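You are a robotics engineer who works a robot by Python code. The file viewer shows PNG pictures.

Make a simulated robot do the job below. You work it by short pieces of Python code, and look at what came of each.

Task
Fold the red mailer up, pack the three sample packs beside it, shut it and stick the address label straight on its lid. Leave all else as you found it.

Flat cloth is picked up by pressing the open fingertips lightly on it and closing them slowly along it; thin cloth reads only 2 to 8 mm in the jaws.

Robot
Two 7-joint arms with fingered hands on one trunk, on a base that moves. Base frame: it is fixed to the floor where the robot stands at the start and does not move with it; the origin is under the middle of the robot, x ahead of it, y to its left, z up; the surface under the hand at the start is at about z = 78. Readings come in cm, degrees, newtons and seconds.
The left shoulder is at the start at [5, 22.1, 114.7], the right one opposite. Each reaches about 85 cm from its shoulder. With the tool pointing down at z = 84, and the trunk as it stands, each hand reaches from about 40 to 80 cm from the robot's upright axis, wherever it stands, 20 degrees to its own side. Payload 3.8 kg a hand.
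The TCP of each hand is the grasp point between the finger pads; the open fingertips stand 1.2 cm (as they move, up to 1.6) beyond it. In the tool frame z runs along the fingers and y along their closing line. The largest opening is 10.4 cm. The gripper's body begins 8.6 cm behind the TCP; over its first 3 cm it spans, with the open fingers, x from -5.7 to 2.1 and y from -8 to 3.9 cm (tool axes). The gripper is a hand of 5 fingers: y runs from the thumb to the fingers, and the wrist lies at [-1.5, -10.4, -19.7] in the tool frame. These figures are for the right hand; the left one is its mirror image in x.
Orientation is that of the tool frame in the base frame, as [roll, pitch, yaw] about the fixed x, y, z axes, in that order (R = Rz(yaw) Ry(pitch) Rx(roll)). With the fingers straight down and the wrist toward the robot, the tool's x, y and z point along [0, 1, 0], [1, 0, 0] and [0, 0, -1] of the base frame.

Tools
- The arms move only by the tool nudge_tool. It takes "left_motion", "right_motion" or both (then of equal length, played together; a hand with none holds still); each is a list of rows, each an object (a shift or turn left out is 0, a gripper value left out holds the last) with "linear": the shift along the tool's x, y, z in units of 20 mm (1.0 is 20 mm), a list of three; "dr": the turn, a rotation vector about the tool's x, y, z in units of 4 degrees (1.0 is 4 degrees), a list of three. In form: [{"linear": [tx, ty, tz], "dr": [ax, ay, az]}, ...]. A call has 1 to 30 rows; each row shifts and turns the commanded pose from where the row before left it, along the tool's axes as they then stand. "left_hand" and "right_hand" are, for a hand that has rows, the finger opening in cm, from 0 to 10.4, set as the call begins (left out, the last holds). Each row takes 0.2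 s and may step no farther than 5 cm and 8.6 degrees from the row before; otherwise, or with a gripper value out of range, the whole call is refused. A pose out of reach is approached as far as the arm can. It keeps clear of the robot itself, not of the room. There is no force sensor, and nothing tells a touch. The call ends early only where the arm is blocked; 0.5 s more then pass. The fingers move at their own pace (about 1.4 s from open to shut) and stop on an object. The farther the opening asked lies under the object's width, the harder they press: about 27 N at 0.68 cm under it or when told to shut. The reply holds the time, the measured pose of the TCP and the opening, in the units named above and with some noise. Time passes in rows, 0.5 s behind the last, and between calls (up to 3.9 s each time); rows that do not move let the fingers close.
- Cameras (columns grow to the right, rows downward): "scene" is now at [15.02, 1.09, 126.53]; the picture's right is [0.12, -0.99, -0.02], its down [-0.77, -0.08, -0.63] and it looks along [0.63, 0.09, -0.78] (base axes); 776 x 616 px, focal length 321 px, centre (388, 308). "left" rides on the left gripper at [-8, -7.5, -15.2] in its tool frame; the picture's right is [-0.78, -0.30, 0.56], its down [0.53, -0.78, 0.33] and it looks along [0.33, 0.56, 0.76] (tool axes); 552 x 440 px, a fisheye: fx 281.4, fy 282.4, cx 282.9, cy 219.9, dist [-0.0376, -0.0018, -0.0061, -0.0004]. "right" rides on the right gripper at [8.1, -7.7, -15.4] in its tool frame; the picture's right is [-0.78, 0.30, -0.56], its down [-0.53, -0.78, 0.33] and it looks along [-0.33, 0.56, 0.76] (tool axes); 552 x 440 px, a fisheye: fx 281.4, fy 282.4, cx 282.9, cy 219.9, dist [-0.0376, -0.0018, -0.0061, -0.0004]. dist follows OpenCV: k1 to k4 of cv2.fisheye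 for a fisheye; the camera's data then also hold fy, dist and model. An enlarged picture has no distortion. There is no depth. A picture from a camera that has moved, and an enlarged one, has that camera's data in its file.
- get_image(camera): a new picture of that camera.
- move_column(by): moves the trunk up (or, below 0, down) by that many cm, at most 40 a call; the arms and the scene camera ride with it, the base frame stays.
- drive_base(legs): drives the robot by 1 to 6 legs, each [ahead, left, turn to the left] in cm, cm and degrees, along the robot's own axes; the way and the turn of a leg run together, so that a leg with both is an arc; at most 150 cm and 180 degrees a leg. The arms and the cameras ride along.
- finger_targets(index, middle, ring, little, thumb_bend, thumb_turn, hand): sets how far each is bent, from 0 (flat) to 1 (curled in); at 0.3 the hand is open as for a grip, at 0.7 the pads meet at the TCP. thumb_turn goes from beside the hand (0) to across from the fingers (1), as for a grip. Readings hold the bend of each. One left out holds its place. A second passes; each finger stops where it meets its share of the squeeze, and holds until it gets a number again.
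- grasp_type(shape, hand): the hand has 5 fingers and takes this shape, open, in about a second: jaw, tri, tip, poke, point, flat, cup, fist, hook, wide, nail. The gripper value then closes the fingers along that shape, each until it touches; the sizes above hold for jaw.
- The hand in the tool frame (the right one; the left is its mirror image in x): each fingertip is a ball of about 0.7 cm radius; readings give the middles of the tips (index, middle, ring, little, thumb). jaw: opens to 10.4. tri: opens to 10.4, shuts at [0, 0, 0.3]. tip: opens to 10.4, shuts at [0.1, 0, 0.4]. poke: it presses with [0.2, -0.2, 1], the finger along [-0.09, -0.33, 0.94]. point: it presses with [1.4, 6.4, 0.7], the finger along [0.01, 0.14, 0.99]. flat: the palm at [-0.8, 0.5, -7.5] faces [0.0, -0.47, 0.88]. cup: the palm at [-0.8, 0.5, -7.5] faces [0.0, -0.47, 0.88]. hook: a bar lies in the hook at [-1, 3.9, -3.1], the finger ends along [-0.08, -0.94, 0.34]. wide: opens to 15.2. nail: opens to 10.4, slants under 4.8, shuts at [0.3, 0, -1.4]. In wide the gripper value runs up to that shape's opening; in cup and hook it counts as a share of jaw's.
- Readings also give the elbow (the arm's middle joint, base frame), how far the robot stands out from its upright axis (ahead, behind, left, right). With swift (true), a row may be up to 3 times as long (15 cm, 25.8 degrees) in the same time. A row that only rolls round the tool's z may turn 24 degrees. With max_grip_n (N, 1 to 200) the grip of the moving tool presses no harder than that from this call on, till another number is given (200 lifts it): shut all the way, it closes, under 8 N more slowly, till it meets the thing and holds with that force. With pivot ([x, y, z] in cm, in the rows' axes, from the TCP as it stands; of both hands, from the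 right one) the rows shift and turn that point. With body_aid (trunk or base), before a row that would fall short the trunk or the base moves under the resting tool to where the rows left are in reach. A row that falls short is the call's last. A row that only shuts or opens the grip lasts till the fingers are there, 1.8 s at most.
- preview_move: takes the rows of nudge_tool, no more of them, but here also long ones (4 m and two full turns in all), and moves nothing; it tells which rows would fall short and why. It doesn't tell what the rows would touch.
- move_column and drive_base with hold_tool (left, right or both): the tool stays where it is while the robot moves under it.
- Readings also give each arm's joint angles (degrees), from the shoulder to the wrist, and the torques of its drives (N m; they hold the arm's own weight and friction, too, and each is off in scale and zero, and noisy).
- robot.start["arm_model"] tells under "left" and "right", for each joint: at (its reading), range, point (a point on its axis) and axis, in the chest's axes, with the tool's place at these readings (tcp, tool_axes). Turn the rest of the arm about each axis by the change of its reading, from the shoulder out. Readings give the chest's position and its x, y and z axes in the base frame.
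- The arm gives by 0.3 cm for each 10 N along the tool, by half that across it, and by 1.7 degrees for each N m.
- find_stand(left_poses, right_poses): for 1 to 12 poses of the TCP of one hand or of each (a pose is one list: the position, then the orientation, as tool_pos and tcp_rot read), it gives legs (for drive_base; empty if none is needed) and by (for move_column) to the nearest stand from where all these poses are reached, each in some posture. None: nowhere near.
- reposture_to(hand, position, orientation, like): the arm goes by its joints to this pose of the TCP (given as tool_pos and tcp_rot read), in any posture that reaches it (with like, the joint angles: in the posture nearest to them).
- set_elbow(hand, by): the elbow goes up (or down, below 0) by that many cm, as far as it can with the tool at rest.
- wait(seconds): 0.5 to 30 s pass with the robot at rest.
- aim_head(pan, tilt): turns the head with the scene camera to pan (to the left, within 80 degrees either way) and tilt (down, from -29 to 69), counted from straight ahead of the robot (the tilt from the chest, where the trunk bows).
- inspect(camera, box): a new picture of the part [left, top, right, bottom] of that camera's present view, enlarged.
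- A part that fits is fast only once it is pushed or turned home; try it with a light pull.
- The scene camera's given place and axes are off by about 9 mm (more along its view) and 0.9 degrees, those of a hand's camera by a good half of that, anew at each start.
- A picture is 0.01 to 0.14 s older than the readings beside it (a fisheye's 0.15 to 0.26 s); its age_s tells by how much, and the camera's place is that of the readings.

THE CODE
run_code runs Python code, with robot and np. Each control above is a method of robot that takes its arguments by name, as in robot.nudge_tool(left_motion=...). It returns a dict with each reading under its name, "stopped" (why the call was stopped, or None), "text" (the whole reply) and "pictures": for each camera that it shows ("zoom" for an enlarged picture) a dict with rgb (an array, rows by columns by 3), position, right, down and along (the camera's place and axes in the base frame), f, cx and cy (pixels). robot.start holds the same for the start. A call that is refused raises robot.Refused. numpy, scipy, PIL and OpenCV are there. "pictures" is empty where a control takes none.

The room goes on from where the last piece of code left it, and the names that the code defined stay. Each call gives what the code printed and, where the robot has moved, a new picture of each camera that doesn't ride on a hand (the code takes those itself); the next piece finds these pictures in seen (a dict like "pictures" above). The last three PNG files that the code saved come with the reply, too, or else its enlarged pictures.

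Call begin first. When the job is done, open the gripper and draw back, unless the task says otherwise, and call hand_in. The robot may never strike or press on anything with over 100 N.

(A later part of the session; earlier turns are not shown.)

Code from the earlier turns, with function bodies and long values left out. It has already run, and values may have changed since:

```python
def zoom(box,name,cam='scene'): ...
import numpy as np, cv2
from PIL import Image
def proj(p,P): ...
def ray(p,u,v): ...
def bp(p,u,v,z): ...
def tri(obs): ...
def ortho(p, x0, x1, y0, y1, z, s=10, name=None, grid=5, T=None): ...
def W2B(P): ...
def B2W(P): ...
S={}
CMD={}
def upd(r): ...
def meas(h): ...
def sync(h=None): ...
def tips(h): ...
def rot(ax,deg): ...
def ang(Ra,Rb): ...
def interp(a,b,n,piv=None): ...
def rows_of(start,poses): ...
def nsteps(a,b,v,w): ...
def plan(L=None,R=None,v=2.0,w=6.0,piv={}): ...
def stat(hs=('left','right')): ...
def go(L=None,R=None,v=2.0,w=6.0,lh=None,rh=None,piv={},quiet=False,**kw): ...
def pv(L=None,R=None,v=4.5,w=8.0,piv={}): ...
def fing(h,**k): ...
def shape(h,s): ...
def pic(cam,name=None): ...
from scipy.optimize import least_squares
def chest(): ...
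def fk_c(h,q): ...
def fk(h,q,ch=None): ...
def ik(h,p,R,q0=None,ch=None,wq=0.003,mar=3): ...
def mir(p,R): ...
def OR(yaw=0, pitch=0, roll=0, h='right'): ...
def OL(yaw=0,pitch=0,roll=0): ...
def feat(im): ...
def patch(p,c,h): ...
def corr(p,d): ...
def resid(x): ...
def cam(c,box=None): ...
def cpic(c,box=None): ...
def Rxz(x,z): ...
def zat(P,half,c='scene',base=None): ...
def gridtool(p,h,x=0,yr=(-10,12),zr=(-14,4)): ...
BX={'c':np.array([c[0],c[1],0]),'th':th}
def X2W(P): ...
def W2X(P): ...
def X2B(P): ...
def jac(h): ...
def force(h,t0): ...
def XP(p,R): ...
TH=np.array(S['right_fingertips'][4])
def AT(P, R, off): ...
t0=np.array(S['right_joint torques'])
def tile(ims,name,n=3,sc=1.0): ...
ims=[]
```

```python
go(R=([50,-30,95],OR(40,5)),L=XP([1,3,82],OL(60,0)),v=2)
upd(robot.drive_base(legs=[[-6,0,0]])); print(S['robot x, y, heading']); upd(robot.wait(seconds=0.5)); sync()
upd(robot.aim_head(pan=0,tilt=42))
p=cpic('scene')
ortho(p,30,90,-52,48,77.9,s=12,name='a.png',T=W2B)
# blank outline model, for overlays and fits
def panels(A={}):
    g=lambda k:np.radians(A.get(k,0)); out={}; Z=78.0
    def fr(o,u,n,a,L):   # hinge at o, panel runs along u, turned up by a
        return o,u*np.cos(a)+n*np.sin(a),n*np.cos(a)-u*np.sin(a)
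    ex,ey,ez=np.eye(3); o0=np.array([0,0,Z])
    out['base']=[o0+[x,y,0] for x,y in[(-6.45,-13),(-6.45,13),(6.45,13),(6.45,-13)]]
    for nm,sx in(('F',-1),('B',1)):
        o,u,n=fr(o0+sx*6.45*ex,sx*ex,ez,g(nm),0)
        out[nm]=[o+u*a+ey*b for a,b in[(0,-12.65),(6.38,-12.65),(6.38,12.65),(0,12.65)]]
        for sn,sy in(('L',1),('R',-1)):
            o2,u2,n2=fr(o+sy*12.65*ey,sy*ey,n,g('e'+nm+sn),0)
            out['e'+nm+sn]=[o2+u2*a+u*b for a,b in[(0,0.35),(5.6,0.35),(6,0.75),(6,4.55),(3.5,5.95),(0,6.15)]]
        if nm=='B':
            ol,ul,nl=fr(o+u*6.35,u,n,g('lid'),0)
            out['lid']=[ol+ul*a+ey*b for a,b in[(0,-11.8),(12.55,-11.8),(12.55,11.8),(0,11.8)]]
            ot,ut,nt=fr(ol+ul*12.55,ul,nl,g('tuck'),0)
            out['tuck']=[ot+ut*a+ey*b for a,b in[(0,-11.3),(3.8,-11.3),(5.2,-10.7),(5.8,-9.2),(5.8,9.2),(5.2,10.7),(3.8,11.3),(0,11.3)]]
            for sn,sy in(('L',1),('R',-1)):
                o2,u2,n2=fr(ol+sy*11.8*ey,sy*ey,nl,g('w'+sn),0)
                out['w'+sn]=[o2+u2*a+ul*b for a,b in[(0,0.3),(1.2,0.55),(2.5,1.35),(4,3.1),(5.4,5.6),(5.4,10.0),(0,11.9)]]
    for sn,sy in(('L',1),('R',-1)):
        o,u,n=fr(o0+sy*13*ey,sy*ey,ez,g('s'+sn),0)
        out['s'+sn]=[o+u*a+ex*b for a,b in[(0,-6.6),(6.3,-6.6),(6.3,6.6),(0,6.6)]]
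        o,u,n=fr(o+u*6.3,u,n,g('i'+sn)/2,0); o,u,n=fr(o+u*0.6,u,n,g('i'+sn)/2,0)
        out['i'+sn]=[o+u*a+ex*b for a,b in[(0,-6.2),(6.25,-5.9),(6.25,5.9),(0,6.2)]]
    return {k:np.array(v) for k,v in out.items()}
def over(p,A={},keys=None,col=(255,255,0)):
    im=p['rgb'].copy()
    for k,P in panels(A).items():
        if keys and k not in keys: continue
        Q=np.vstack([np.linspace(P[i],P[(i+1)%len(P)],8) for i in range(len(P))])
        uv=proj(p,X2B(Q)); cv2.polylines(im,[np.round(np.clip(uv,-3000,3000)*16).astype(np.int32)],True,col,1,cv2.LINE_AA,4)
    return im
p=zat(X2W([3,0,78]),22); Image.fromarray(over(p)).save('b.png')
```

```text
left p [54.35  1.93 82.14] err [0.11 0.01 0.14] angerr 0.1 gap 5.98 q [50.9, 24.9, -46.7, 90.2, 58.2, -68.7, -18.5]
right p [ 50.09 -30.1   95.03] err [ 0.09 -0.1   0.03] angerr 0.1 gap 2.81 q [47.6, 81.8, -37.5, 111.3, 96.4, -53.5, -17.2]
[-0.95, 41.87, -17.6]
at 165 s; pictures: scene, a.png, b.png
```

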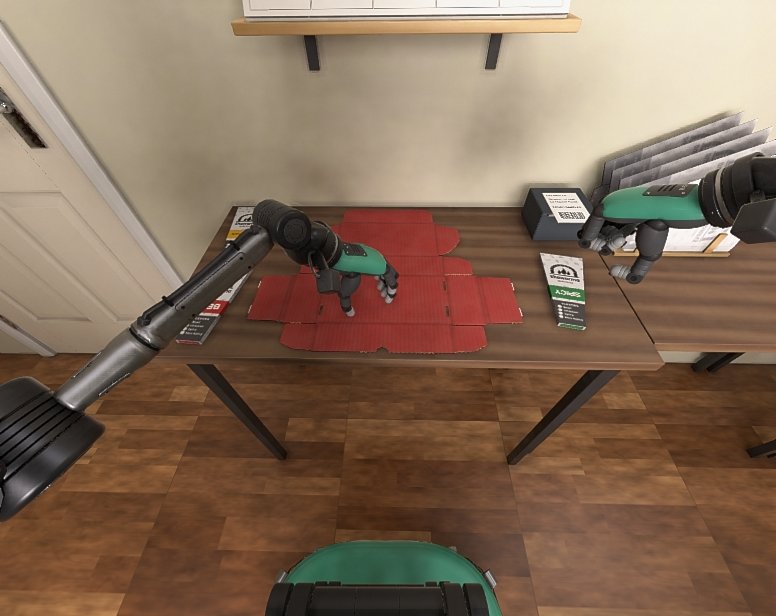

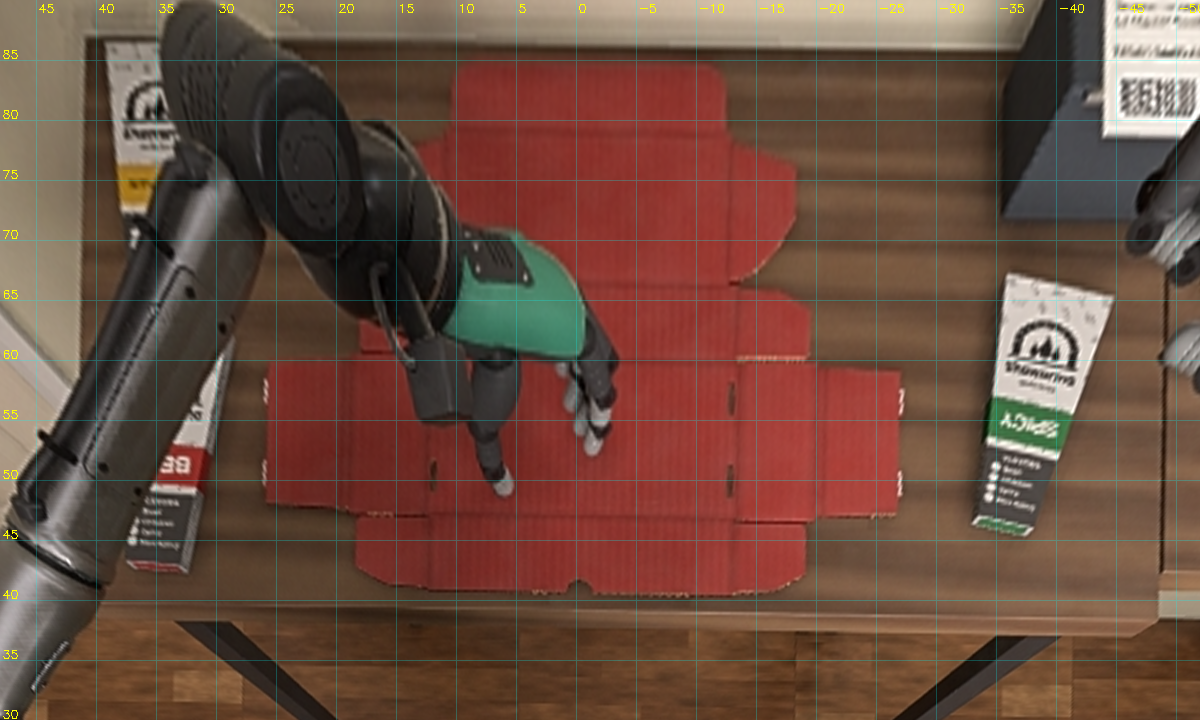

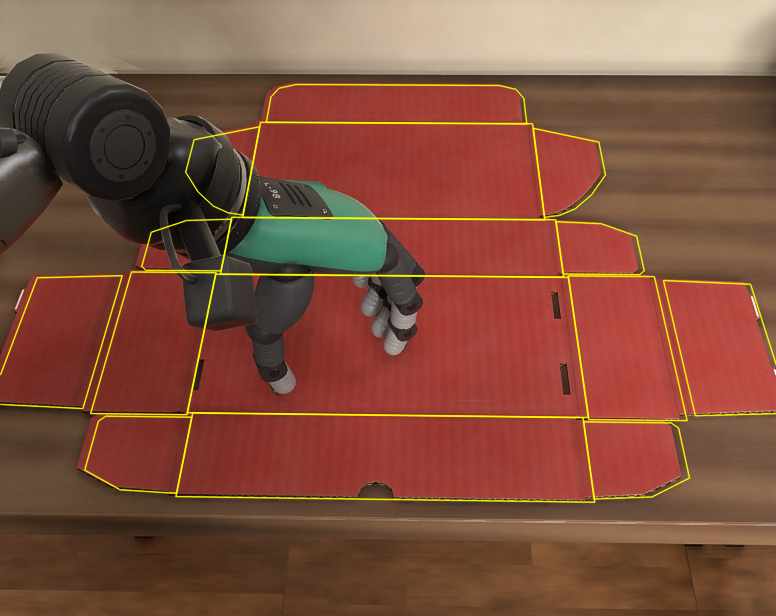

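```python
BX['c']=X2W([0.05,0.45,0]); BX['th']+=0.2
def fitflat(p,keys=None,A={},free=(),pose=True,thr=0.30):
    # fit box pose (and named angles) to hand-picked pixel points: obs=[(picture,panel,corner,u,v)]
    pass
def fitpts(obs,A,free=(),pose=True,setit=True):
    c0=BX['c'].copy(); th0=BX['th']
    def f(x):
        B=dict(A); B.update(zip(free,x[3:])); P=panels(B); out=[]
        for p,k,i,u,v in obs:
            q=P[k][i] if k else np.array(i,float)
            w=rot('z',th0+x[2])@q+c0+[x[0],x[1],0]; out+=list((proj(p,W2B(w))-[u,v])/p['f']*np.linalg.norm(W2B(w)-p['position']))
        return np.r_[out,x[:3]*(0.001 if pose else 100)]
    s=least_squares(f,np.r_[0,0,0,[A.get(k,0) for k in free]].astype(float))
    if setit: BX['c']=c0+[s.x[0],s.x[1],0]; BX['th']=th0+s.x[2]; A.update(zip(free,np.round(s.x[3:],1)))
    print('c',BX['c'],'th %.1f'%BX['th'],dict(zip(free,np.round(s.x[3:],1))),'res',s.fun[:-3])
go(L=XP([3,3,82],OL(85,0)),v=2)
go(L=XP([3,3,78.8],OL(85,0)),v=0.8)
go(L=XP([-2.2,3,78.8],OL(85,0)),v=0.5)
BX['c']=X2W([-5.1,0,0])
p=zat(X2W([3,0,78]),22); Image.fromarray(over(p)).save('b.png')
```

```text
left p [56.23  2.28 82.09] err [-0.06 -0.07  0.09] angerr 0.2 gap 5.98 q [68.8, 8.5, -45.7, 45.4, 75.8, -76.1, -65.1]
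left p [56.29  2.06 79.41] err [ 0.   -0.29  0.61] angerr 0.5 gap 5.94 q [68.1, 6.4, -45.5, 40.1, 75.7, -73.7, -69.3]
left p [51.13  2.17 79.51] err [ 0.04 -0.25  0.71] angerr 0.6 gap 6.2 q [57.9, 16.2, -45.9, 65.8, 73.1, -74.5, -57.2]
at 170 s; pictures: scene, b.png
```

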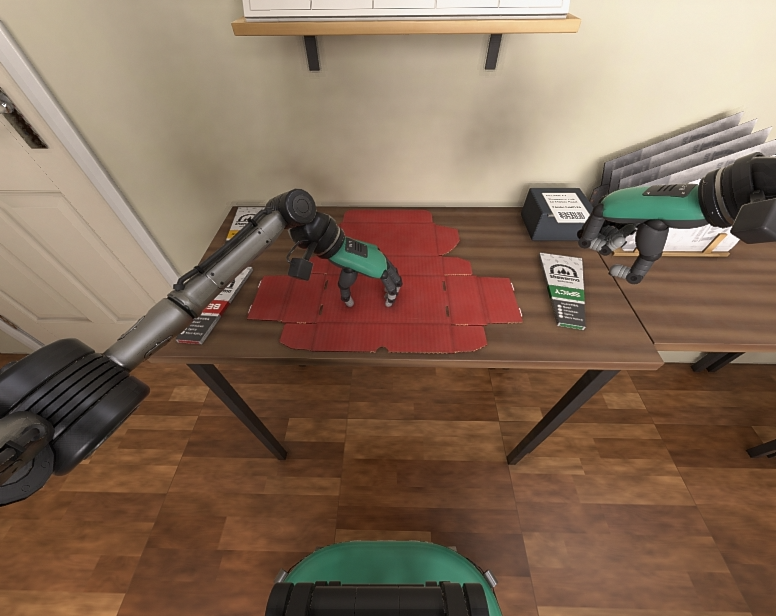

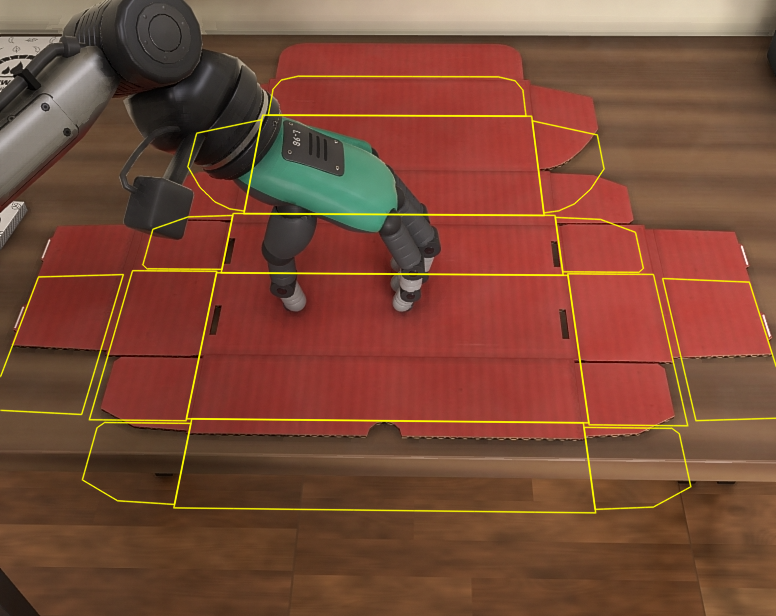

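```python
BX['c']=X2W([5.1,0,0])
def marks(p,hs=('left','right')):
    im=p['rgb'].copy()
    for h in hs:
        for t in tips(h):
            uv=proj(p,W2B(t)); d=(W2B(t)-p['position'])@p['along']
            if d>1 and abs(uv).max()<3000: cv2.circle(im,(int(uv[0]),int(uv[1])),int(0.7/d*p['f']),(255,255,0),1)
    return im
print(W2X(tips('left')),S['left_fingertips'])
go(R=XP([-14,0,85],OR(35,55)),v=3,w=8)
a=zat(tips('left')[[0,4]].mean(0),5,'right'); b=zat(tips('left')[[0,4]].mean(0),5)
tile([marks(a,['left']),marks(b,['left'])],'a.png')
```

```text
[[-2.42 -0.95 79.16]
 [-0.75 -0.87 79.12]
 [ 0.87 -0.8  79.56]
 [ 2.33 -0.76 80.83]
 [-2.37  6.5  79.19]] [[-0.59, 3.66, 0.36], [1.08, 3.73, 0.41], [2.71, 3.8, -0.01], [4.18, 3.89, -1.26], [0.11, -3.76, 0.31]]
right p [39.24 -0.44 84.93] err [-0.01 -0.02 -0.07] angerr 0.3 gap 2.81 q [-7.1, 24.5, -29.0, 120.9, -22.6, -4.0, 35.2]
at 173 s; pictures: scene, a.png
```

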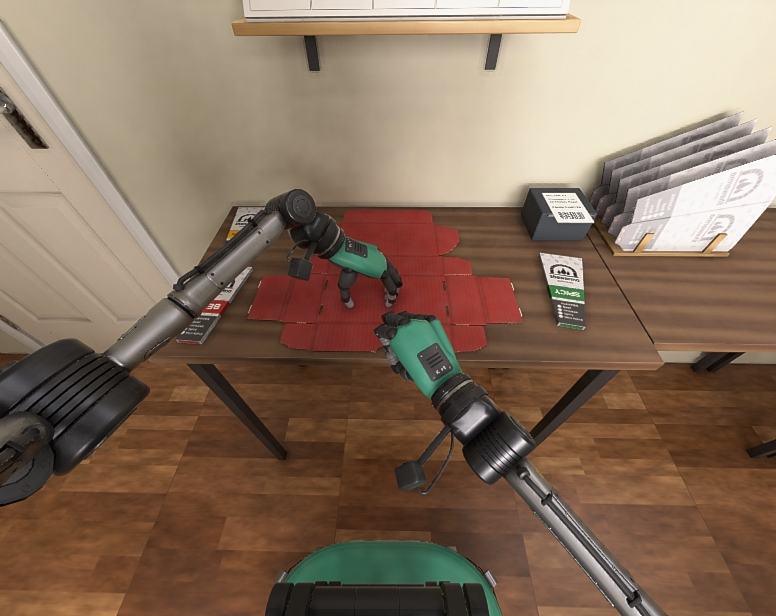

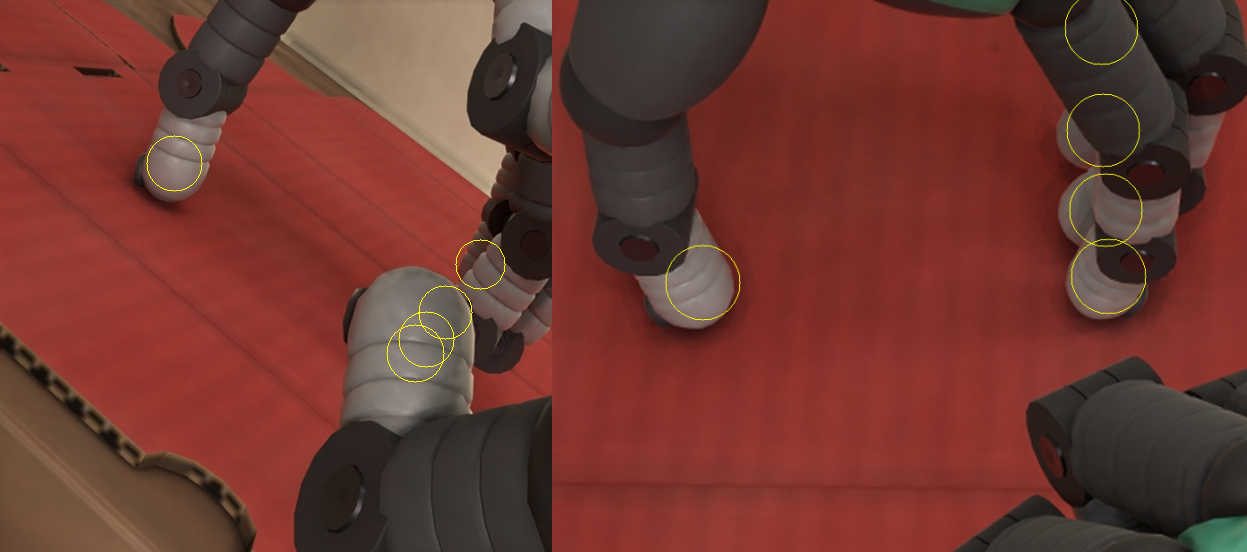

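```python
go(R=([42,-28,92],OR(30,20)),L=XP([-4,8,88],OL(45,0)),v=3,w=8)
shape('left','flat'); upd(robot.wait(seconds=2)); print(S['left_bend'],S['left_fingertips'])
FL=np.array(S['left_fingertips']); MID=FL[1]
Rl=OL(40,-5)
print((FL-MID)@Rl.T)
go(L=AT([3,0,81],Rl,MID),v=2)
t0=np.array(S['left_joint torques'])
for z in np.arange(79.6,77.9,-0.25):
    go(L=AT([3,0,z],Rl,MID),quiet=True,v=0.7)
    F=force('left',t0); print('%.2f'%z,tips('left')[:,2],F)
    if F[2]>5: break
go(L=AT([1,0,z],Rl,MID),v=0.5); print(force('left',t0))
p=zat(X2W([3,0,78]),22); Image.fromarray(over(p)).save('b.png')
```

```text
left p [49.2   7.38 88.  ] err [-0.15 -0.06  0.  ] angerr 0.4 gap 6.06 q [51.6, 32.2, -41.1, 100.9, 54.1, -74.6, -1.4]
right p [ 41.87 -28.15  92.21] err [-0.13 -0.15  0.21] angerr 0.1 gap 2.81 q [4.1, 113.3, -20.0, 126.4, 16.5, -1.1, 80.3]
[0.0, 0.0, 0.0, 0.0, 0.32, 0.0] [[-1.11, 9.62, -2.43], [1.1, 10.61, -1.82], [3.25, 9.75, -2.39], [5.52, 7.49, -3.6], [-4.07, 5.63, -4.65]]
[[-2.14 -1.09  0.69]
 [ 0.    0.    0.  ]
 [ 0.76  2.17  0.64]
 [ 0.58  5.28  2.05]
 [-6.93 -0.93  3.25]]
left p [47.16  5.41 79.98] err [-0.25 -0.11 -0.13] angerr 0.4 gap 0.0 q [46.7, 29.1, -47.7, 97.5, 44.4, -70.9, 5.8]
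79.60 [80.35 79.65 80.28 81.66 82.9 ] [-0.8   0.82  1.1 ]
79.35 [80.06 79.36 79.99 81.37 82.61] [-0.9   1.38  1.91]
79.10 [79.84 79.14 79.78 81.16 82.38] [-0.72  0.42  1.19]
78.85 [79.62 78.92 79.55 80.93 82.17] [-0.82  1.17  1.66]
78.60 [79.48 78.99 79.41 80.78 82.03] [-0.21  0.1   1.75]
78.35 [79.25 78.86 79.2  80.59 81.78] [0.3  0.4  3.13]
78.10 [79.34 78.96 79.29 80.65 81.83] [ 2.03 -1.5   4.24]
left p [45.56  5.39 77.3 ] err [ 0.16 -0.16  0.09] angerr 0.8 gap 0.0 q [42.4, 30.6, -48.6, 99.8, 41.4, -67.7, 7.2]
[ 4.44 -2.61  2.86]
at 186 s; pictures: scene, b.png
```

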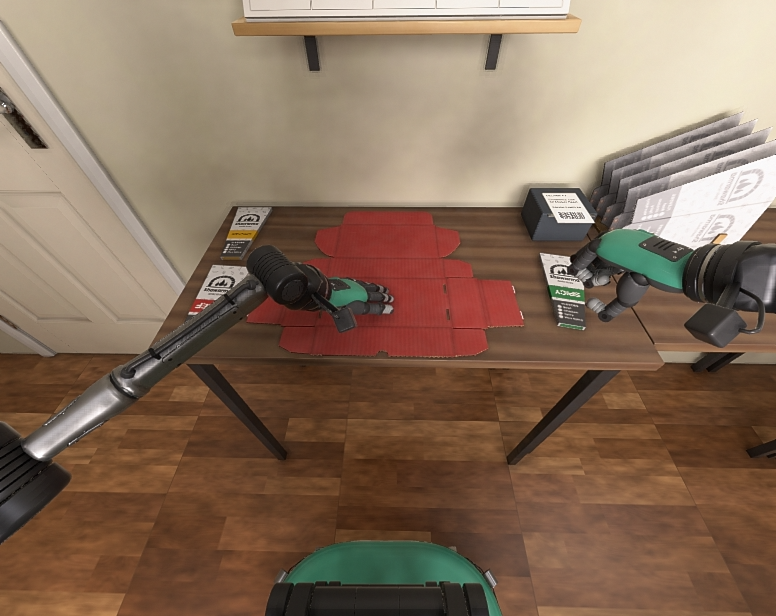

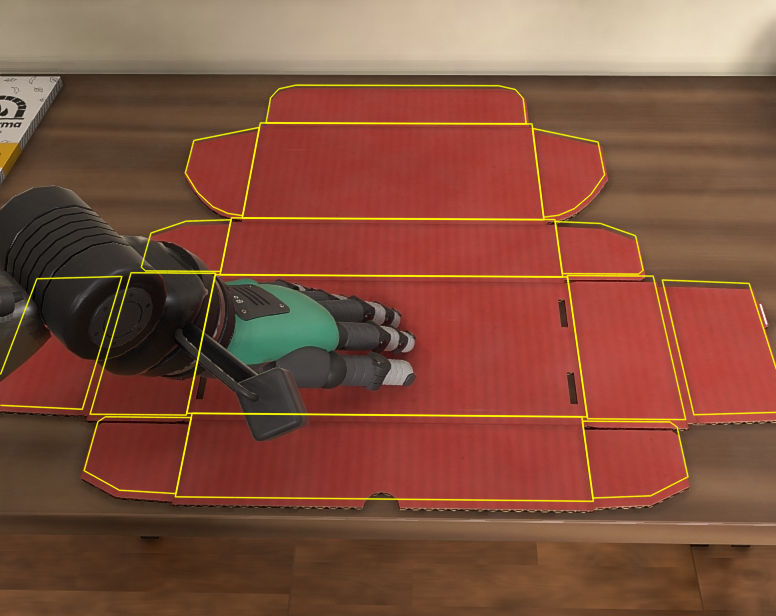

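```python
def redfit(p,A={},keys=None,free=(),pose=True,rng=12,verbose=True,it=3):
    # edge fit of the outline on red / not-red borders
    im=p['rgb'].astype(np.float32); red=cv2.GaussianBlur((im[...,0]-im[...,1])/(im[...,0]+im[...,1]+10),(0,0),1.0)
    from scipy.ndimage import map_coordinates as mc
    for _ in range(it):
        P=panels(A); obs=[]
        for k,V in P.items():
            if keys and k not in keys: continue
            cen=proj(p,X2B(V.mean(0)))
            for i in range(len(V)):
                a,b=V[i],V[(i+1)%len(V)]; n=max(1,int(np.linalg.norm(b-a)/0.8))
                ua,ub=proj(p,X2B(a)),proj(p,X2B(b)); d=ub-ua
                if np.linalg.norm(d)<3: continue
                nn=np.array([d[1],-d[0]])/np.linalg.norm(d)
                if nn@((ua+ub)/2-cen)<0: nn=-nn
                for t in (np.arange(n)+.5)/n:
                    uv=proj(p,X2B(a+(b-a)*t)); s_=np.arange(-rng-3,rng+3.1,0.5); L=uv+s_[:,None]*nn
                    if L.min()<0 or L[:,0].max()>im.shape[1]-1 or L[:,1].max()>im.shape[0]-1: continue
                    v=mc(red,[L[:,1],L[:,0]],order=1); g=v[:-12]-v[12:]; j=np.argmax(g)
                    if v[j]>0.36 and 0.08<v[j+12]<0.30:
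                        seg=v[j:j+13]; m=(seg[0]+seg[-1])/2; jj=np.argmax(seg<m); obs.append((k,i,t,nn,L[j+jj]-0.25*nn))
        c0=BX['c'].copy(); th0=BX['th']
        def f(x):
            B=dict(A); B.update(zip(free,x[3:])); P=panels(B)
            q=np.array([P[k][i]*(1-t)+P[k][(i+1)%len(P[k])]*t for k,i,t,nn,uv in obs])
            w=q@rot('z',th0+x[2]).T+c0+[x[0],x[1],0]
            return np.r_[((proj(p,W2B(w))-np.array([o[4] for o in obs]))*np.array([o[3] for o in obs])).sum(1),x[:3]*(0.05 if pose else 1000)]
        s=least_squares(f,np.r_[0,0,0,[A.get(k,0) for k in free]].astype(float),loss='cauchy',f_scale=1.5)
        BX['c']=c0+[s.x[0],s.x[1],0]; BX['th']=th0+s.x[2]; A.update(zip(free,[float(round(x,1)) for x in s.x[3:]]))
    if verbose: print('n',len(obs),'med %.2f'%np.median(abs(s.fun)),'c',BX['c'],'th %.1f'%BX['th'],{k:A[k] for k in free})
redfit(p,rng=15)
def shift(h,d): return (CMD[h][0]+np.array(d,float),CMD[h][1])
for i in range(2):
    go(L=shift('left',[-1.2,0,0]),v=0.3,quiet=True); print(force('left',t0),W2X(tips('left')[1]))
    p=zat(X2W([3,0,78]),22); redfit(p,rng=22)
Image.fromarray(over(p)).save('b.png')
```

```text
n 200 med 0.75 c [52.68 -0.62  0.  ] th -0.9 {}
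[ 5.34 -3.3   4.75] [ 0.34 -0.1  78.85]
n 198 med 0.77 c [52.33 -0.56  0.  ] th -1.0 {}
[ 5.56 -3.36  4.24] [-0.41 -0.14 78.78]
n 204 med 0.74 c [51.96 -0.54  0.  ] th -1.0 {}
at 189 s; pictures: scene, b.png
```

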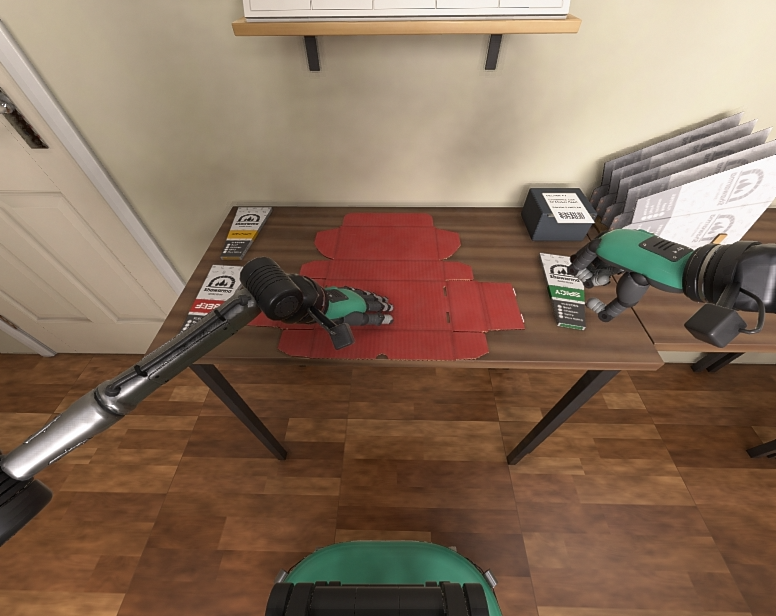

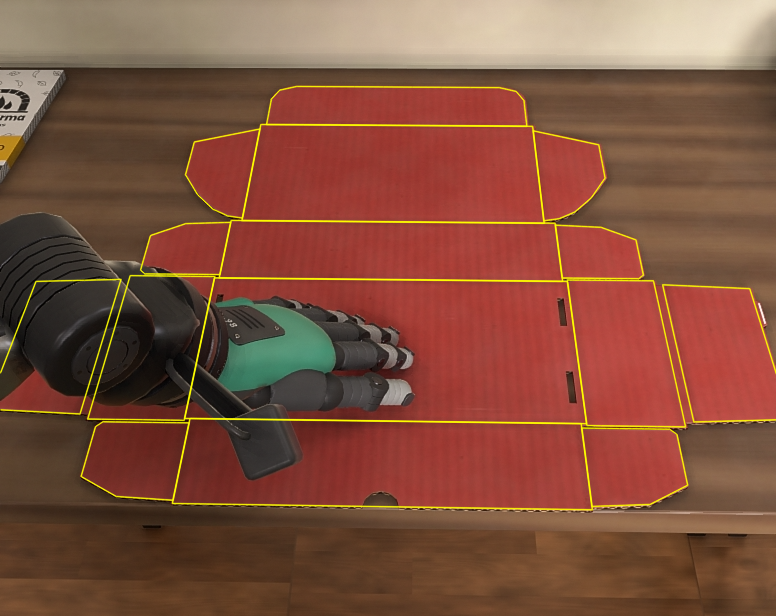

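```python
for i in range(3):
    need=BX['c'][0]-48.2
    if need<0.3: break
    L_=min(8,need/0.33)
    go(L=shift('left',[0,0,2]),quiet=True)
    go(L=AT([5,0,80],Rl,MID),quiet=True); go(L=AT([5,0,77.9],Rl,MID),v=0.7,quiet=True)
    for k in range(2):
        go(L=shift('left',[-L_/2,0,0]),v=0.5,quiet=True); print(force('left',t0))
        BX['c']=BX['c']-[L_/2*0.33,0,0]
        p=zat(X2W([3,0,78]),22); redfit(p,rng=22)
Image.fromarray(over(p)).save('b.png')
```

```text
[ 6.22 -3.72  4.2 ]
n 196 med 0.75 c [49.7 -0.5  0. ] th -0.8 {}
[ 6.75 -3.93  5.99]
n 205 med 0.77 c [48.58 -0.42  0.  ] th -1.0 {}
[ 5.32 -3.8   3.63]
n 195 med 0.74 c [48.27 -0.4   0.  ] th -1.1 {}
[ 6.31 -3.9   4.46]
n 198 med 0.76 c [47.97 -0.37  0.  ] th -1.1 {}
at 200 s; pictures: scene, b.png
```

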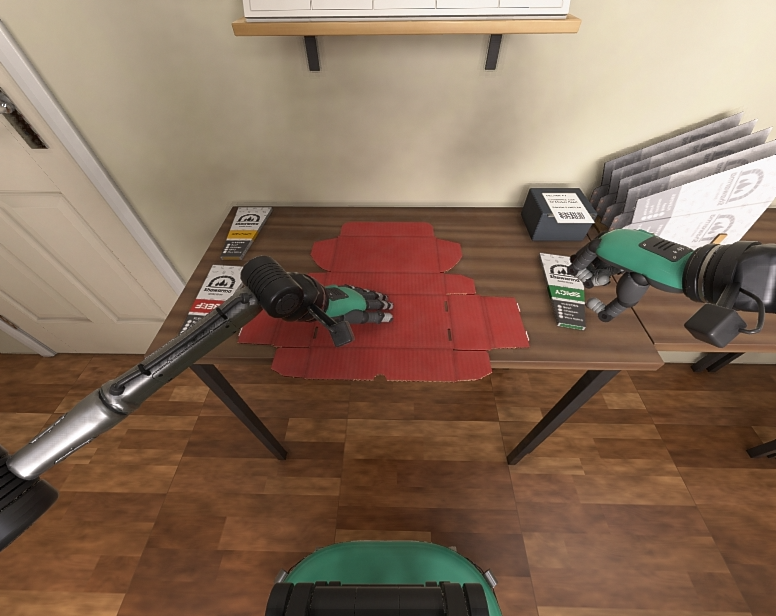

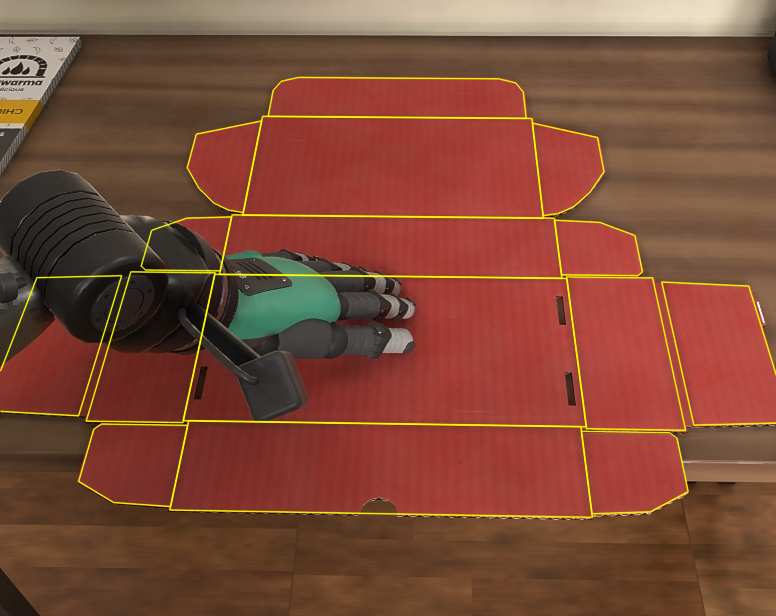

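```python
go(L=shift('left',[0,0,5]),quiet=True)
shape('left','jaw'); go(L=XP([2,4.5,84],OL(80,0)),lh=6,quiet=True); upd(robot.wait(seconds=1))
go(L=XP([2,4.5,78.8],OL(80,0)),v=1)
fing('right',index=0.0,middle=0.0,ring=0.0,little=0.0); upd(robot.wait(seconds=2.5))
print(S['right_bend'],S['right_fingertips']); TH=np.array(S['right_fingertips'][4])
Rf=OR(5,20)
def fw(a,d=5.2,y=-7,off=0.85):
    a=np.radians(a); return np.array([-6.45-d*np.cos(a)-off*np.sin(a),y,78+d*np.sin(a)-off*np.cos(a)])
print(W2X(AT(fw(0),Rf,TH)[0]+np.array(S['right_fingertips'])@Rf.T))
pv(R=[AT([-16,-7,84],Rf,TH),AT([-16,-7,76.5],Rf,TH),AT(fw(0),Rf,TH),AT(fw(90),Rf,TH)])
go(R=[AT([-16,-7,84],Rf,TH),AT([-16,-7,76.6],Rf,TH)],v=2)
go(R=AT([-11.8,-7,76.6],Rf,TH),v=1)
p=zat(tips('right')[4],6,'right'); Image.fromarray(over(p)).save('a.png')
```

```text
left p [49.93  4.02 79.41] err [-0.13 -0.08  0.61] angerr 0.3 gap 6.17 q [54.9, 21.8, -46.5, 73.8, 73.1, -72.3, -50.3]
[0.06, 0.07, 0.1, 0.1, 0.41, 1.0] [[1.13, 9.11, -2.06], [-1.11, 9.68, -1.32], [-3.09, 8.78, -1.61], [-5.24, 7.17, -3.23], [0.1, -2.86, -1.53]]
[[ -0.75  -4.86  81.74]
 [  0.27  -7.    81.24]
 [ -0.46  -9.07  81.21]
 [ -2.28 -11.43  82.18]
 [-11.65  -7.06  77.15]]
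every row is in reach
right fingertips at the last pose, as now bent (base frame): [[51.7, 19.5, 87.8], [52.0, 17.2, 87.3], [50.5, 15.4, 87.3], [48.0, 13.9, 88.2], [40.7, 21.2, 83.2]]
right p [34.82 -6.8  76.14] err [-0.23  0.14 -0.  ] angerr 0.3 gap 11.14 q [5.9, 34.7, -49.5, 127.8, -28.5, -65.9, 61.8]
right p [39.23 -6.93 76.31] err [-0.02  0.09  0.17] angerr 0.2 gap 11.14 q [12.2, 32.3, -48.1, 122.0, -22.6, -64.3, 59.4]
at 217 s; pictures: scene, a.png
```

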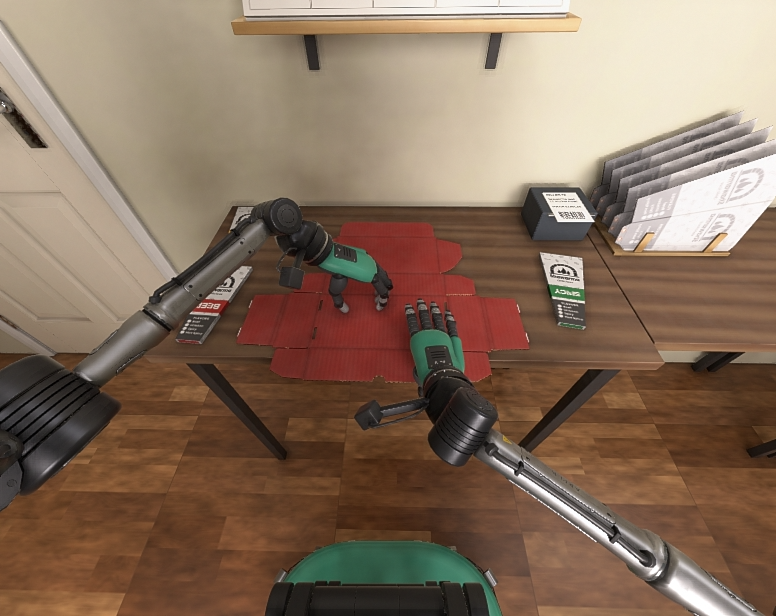

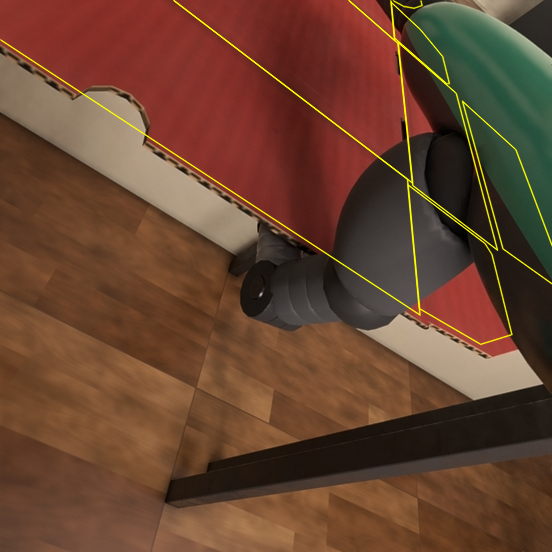

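```python
t0=np.array(S['right_joint torques'])
ims=[]
for a0,a1 in [(0,30),(30,60),(60,90),(90,110)]:
    go(R=[AT(fw(a),Rf,TH) for a in np.arange(a0+5,a1+1,5)],v=1,quiet=True)
    print(a1,W2X(tips('right')[4]),force('right',t0))
    p=zat(X2W([-4,0,80]),16); ims.append(over(p,{'F':a1},['F','eFL','eFR','base']))
go(R=[AT(fw(a),Rf,TH) for a in [95,80,65,50]]+[AT([-14,-7,82],Rf,TH)],v=1,quiet=True)
p=zat(X2W([-4,0,80]),16); ims.append(over(p,{'F':60},['F','eFL','eFR','base']))
p2=zat(X2W([-6,5,80]),12,'right'); ims.append(over(p2,{'F':60},['F','eFL','eFR','base']))
tile(ims,'a.png',3,0.9)
```

```text
30 [-11.67  -6.97  79.45] [-2.91 -1.41 -4.5 ]
60 [-10.27  -7.06  81.68] [-6.6  -3.99 -4.67]
90 [-7.75 -7.05 82.86] [-8.63 -4.52 -3.33]
110 [-5.91 -7.1  82.84] [-7.73 -4.47 -4.63]
at 226 s; pictures: scene, a.png
```

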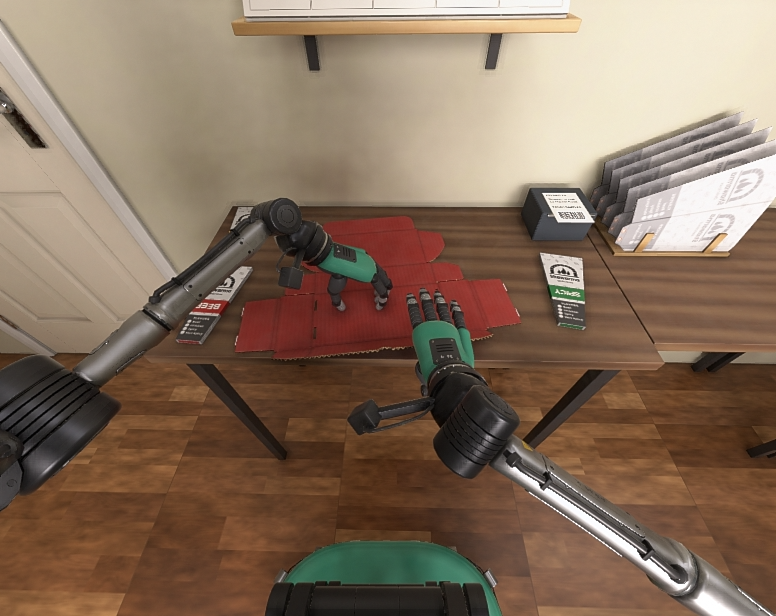

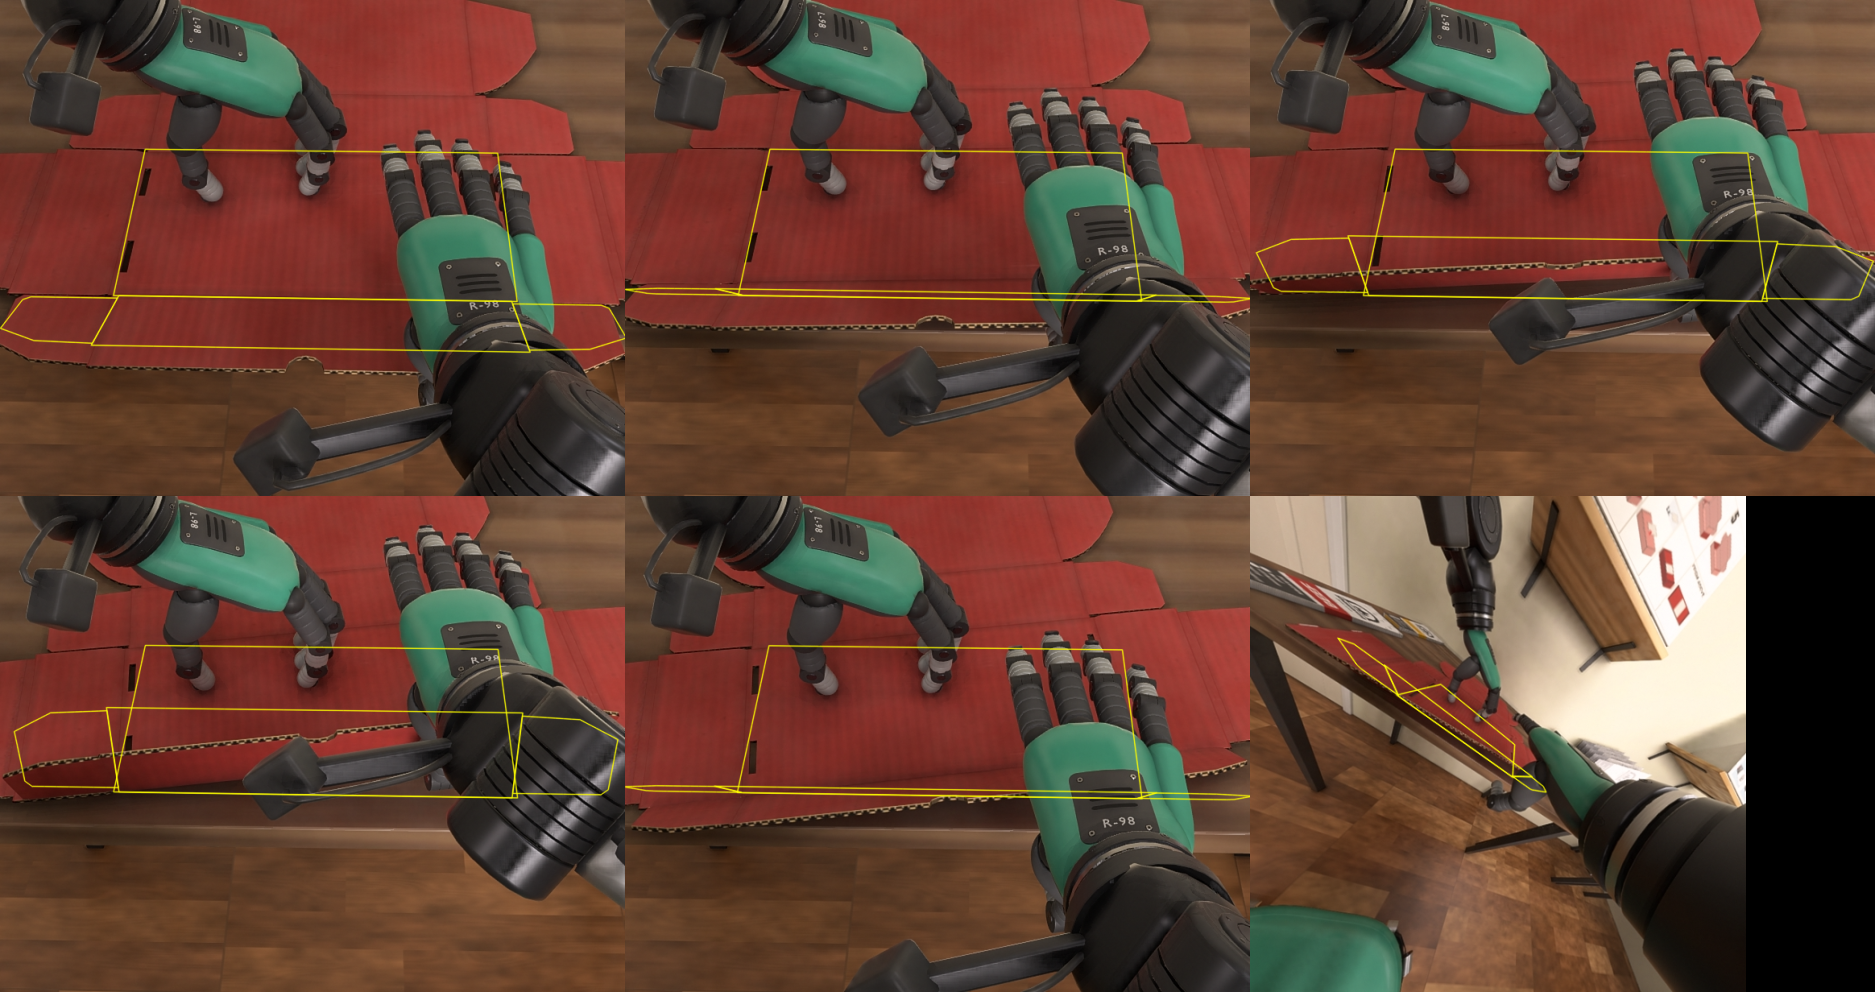

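```python
go(R=([36,-24,90],OR(20,25)),v=2.5,quiet=True)
A={'F':50}
BX['th']+=7; BX['c']=BX['c']+[1,0,0]
p=zat(X2W([3,0,78]),22)
flat=['iL','iR','sL','sR','eBL','eBR','wL','wR','tuck']
redfit(p,A,keys=flat,rng=25,it=4)
redfit(p,A,free=['F'],rng=8)
Image.fromarray(over(p,A)).save('b.png')
p2=zat(X2W([-8,0,80]),14,'right'); Image.fromarray(over(p2,A)).save('a.png')
```

```text
STOP: None ['right hand out of reach, approached as far as the arm can: row 5 (row 5: joint 4 at its end (1 is at the shoulder); short by 1.3 cm and 1.0 degrees)']
n 123 med 0.72 c [49.57  0.27  0.  ] th 7.1 {}
n 159 med 0.40 c [49.57  0.31  0.  ] th 7.1 {'F': 41.9}
at 227 s; pictures: scene, b.png, a.png
```

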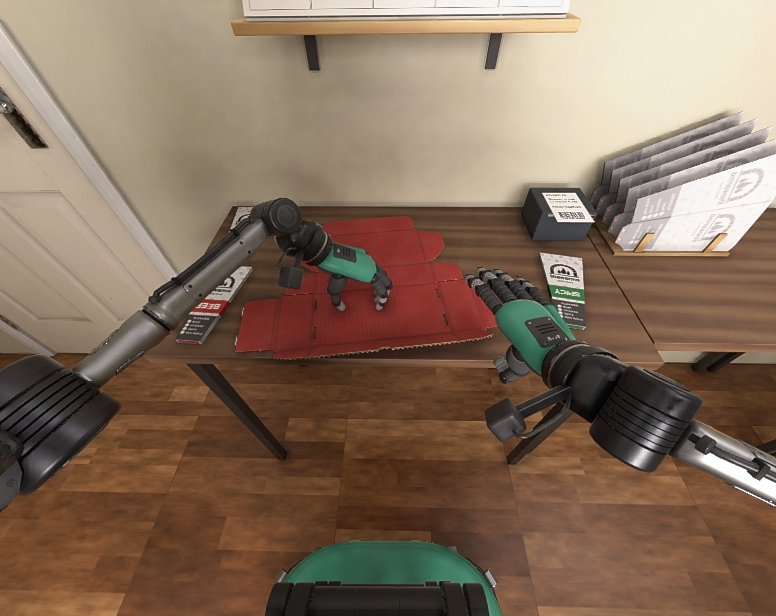

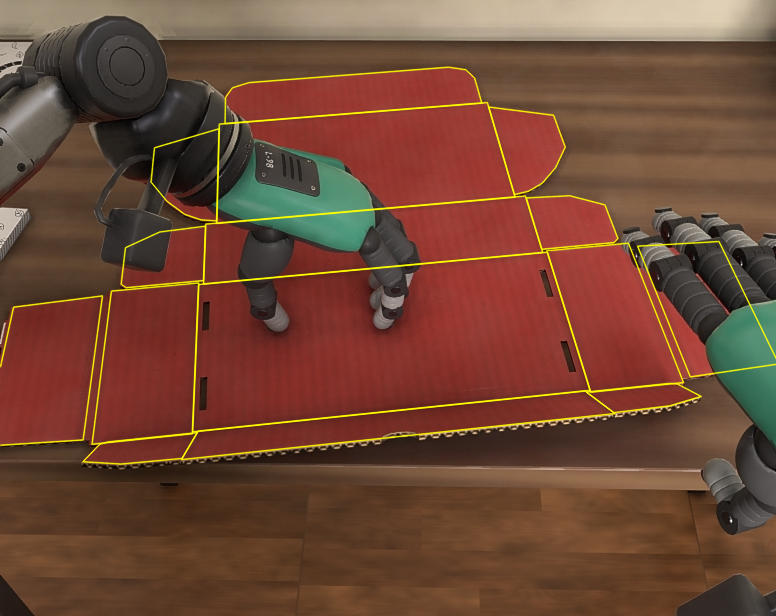

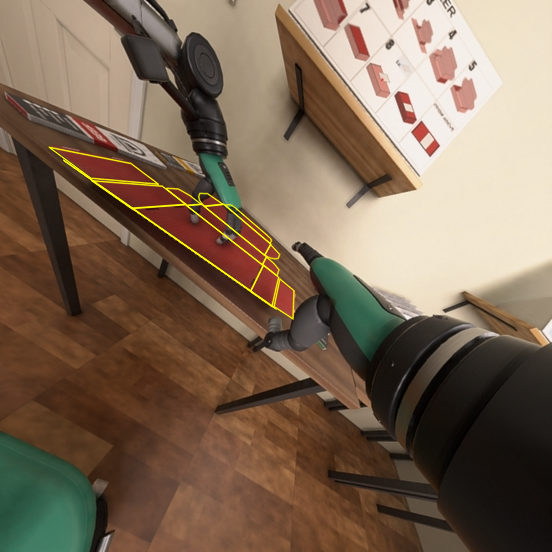

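```python
src=open('lib2.py').read().replace("        if r['stopped']:\n","        if r['stopped'] or any('out of reach' in l for l in extra):\n")
open('lib2.py','w').write(src); exec(src)
sync('right')
go(R=([40,-18,90],OR(25,35)),L=shift('left',[0,0,3]),quiet=True)
shape('right','jaw'); go(R=CMD['right'],rh=0.6,L=XP([2.5,2,82],OL(85,0)),lh=9,quiet=True); upd(robot.wait(seconds=1.5))
print(S['right_fingertips'])
go(L=XP([2.5,2,80],OL(85,0)),v=1,quiet=True); tl=np.array(S['left_joint torques'])
go(L=XP([2.5,2,78.1],OL(85,0)),v=0.6); print(force('left',tl))
RT=np.array(S['right_fingertips']); PM=(RT[0]+RT[1])/2
def Rfa(a): return OR(10,np.interp(a,[40,90,130],[72,55,35]))
pv(R=[AT([-16,-3,83],Rfa(40),PM),AT(fw(35,5.3,-3),Rfa(40),PM),AT(fw(125,5.3,-3),Rfa(125),PM)])
```

```text
[[0.62, 0.96, 0.41], [-1.17, 0.83, 0.38], [-2.88, 1.13, 0.02], [-4.39, 1.26, -1.23], [0.09, -0.83, 0.16]]
left p [51.65  2.38 79.27] err [-0.16 -0.22  1.17] angerr 1.1 gap 8.82 q [56.3, 18.3, -46.5, 69.3, 71.1, -69.9, -48.8]
[ 0.93 -2.35 12.88]
every row is in reach
right fingertips at the last pose, as now bent (base frame): [[47.1, 24.3, 82.7], [47.1, 22.6, 82.7], [46.9, 20.9, 83.1], [46.3, 19.4, 84.2], [45.3, 23.7, 81.5]]
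at 234 s; pictures: scene
```

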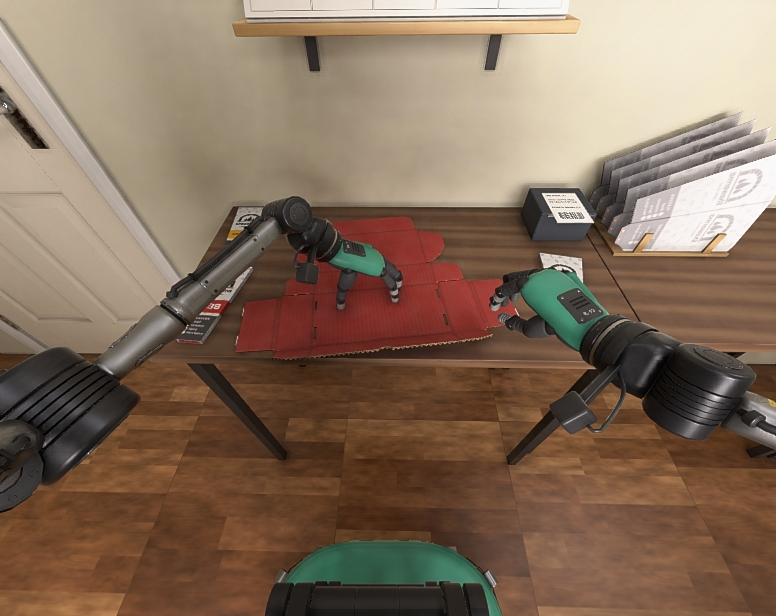

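```python
go(R=[AT([-16,-3,86],Rfa(40),PM),AT([-15,-3,80.8],Rfa(40),PM),AT(fw(38,5.6,-3,1.0),Rfa(40),PM)],v=2,w=8)
t0=np.array(S['right_joint torques']); ims=[]
for a0,a1 in [(40,70),(70,100),(100,120)]:
    go(R=[AT(fw(a,np.interp(a,[40,90],[5.6,5.2]),-3,0.8),Rfa(a),PM) for a in np.arange(a0+5,a1+1,5)],v=1,quiet=True,piv={'right':PM})
    print(a1,W2X(tips('right')[:2].mean(0)),fw(a1,5.2,-3,.8),force('right',t0))
    p=zat(X2W([-4,0,80]),16); ims.append(over(p,{'F':a1},['F','eFL','eFR','base']))
go(R=[AT(fw(a,5.2,-3,0.8),Rfa(a),PM) for a in [105,90,75]]+[AT([-13,-3,84],Rfa(75),PM)],v=1,quiet=True)
p=zat(X2W([-2,0,80]),22); A['F']=85; redfit(p,A,free=['F'],rng=10); ims.append(over(p,A))
tile(ims,'a.png',2,0.9)
```

```text
right p [37.47 -4.01 79.97] err [-0.31  0.04  0.16] angerr 0.4 gap 0.59 q [-15.5, 13.1, -27.4, 101.8, 20.7, 36.3, -21.2]
70 [-9.28 -2.87 82.84] [-8.98 -3.   82.61] [ 0.46 -1.28 -2.56]
100 [-6.66 -2.87 83.36] [-6.33 -3.   83.26] [-7.57 -3.17 -2.45]
120 [-4.82 -2.71 83.05] [-4.54 -3.   82.9 ] [-15.21  -2.54  -1.63]
n 291 med 1.31 c [49.53  0.15  0.  ] th 7.8 {'F': 76.7}
at 248 s; pictures: scene, a.png
```

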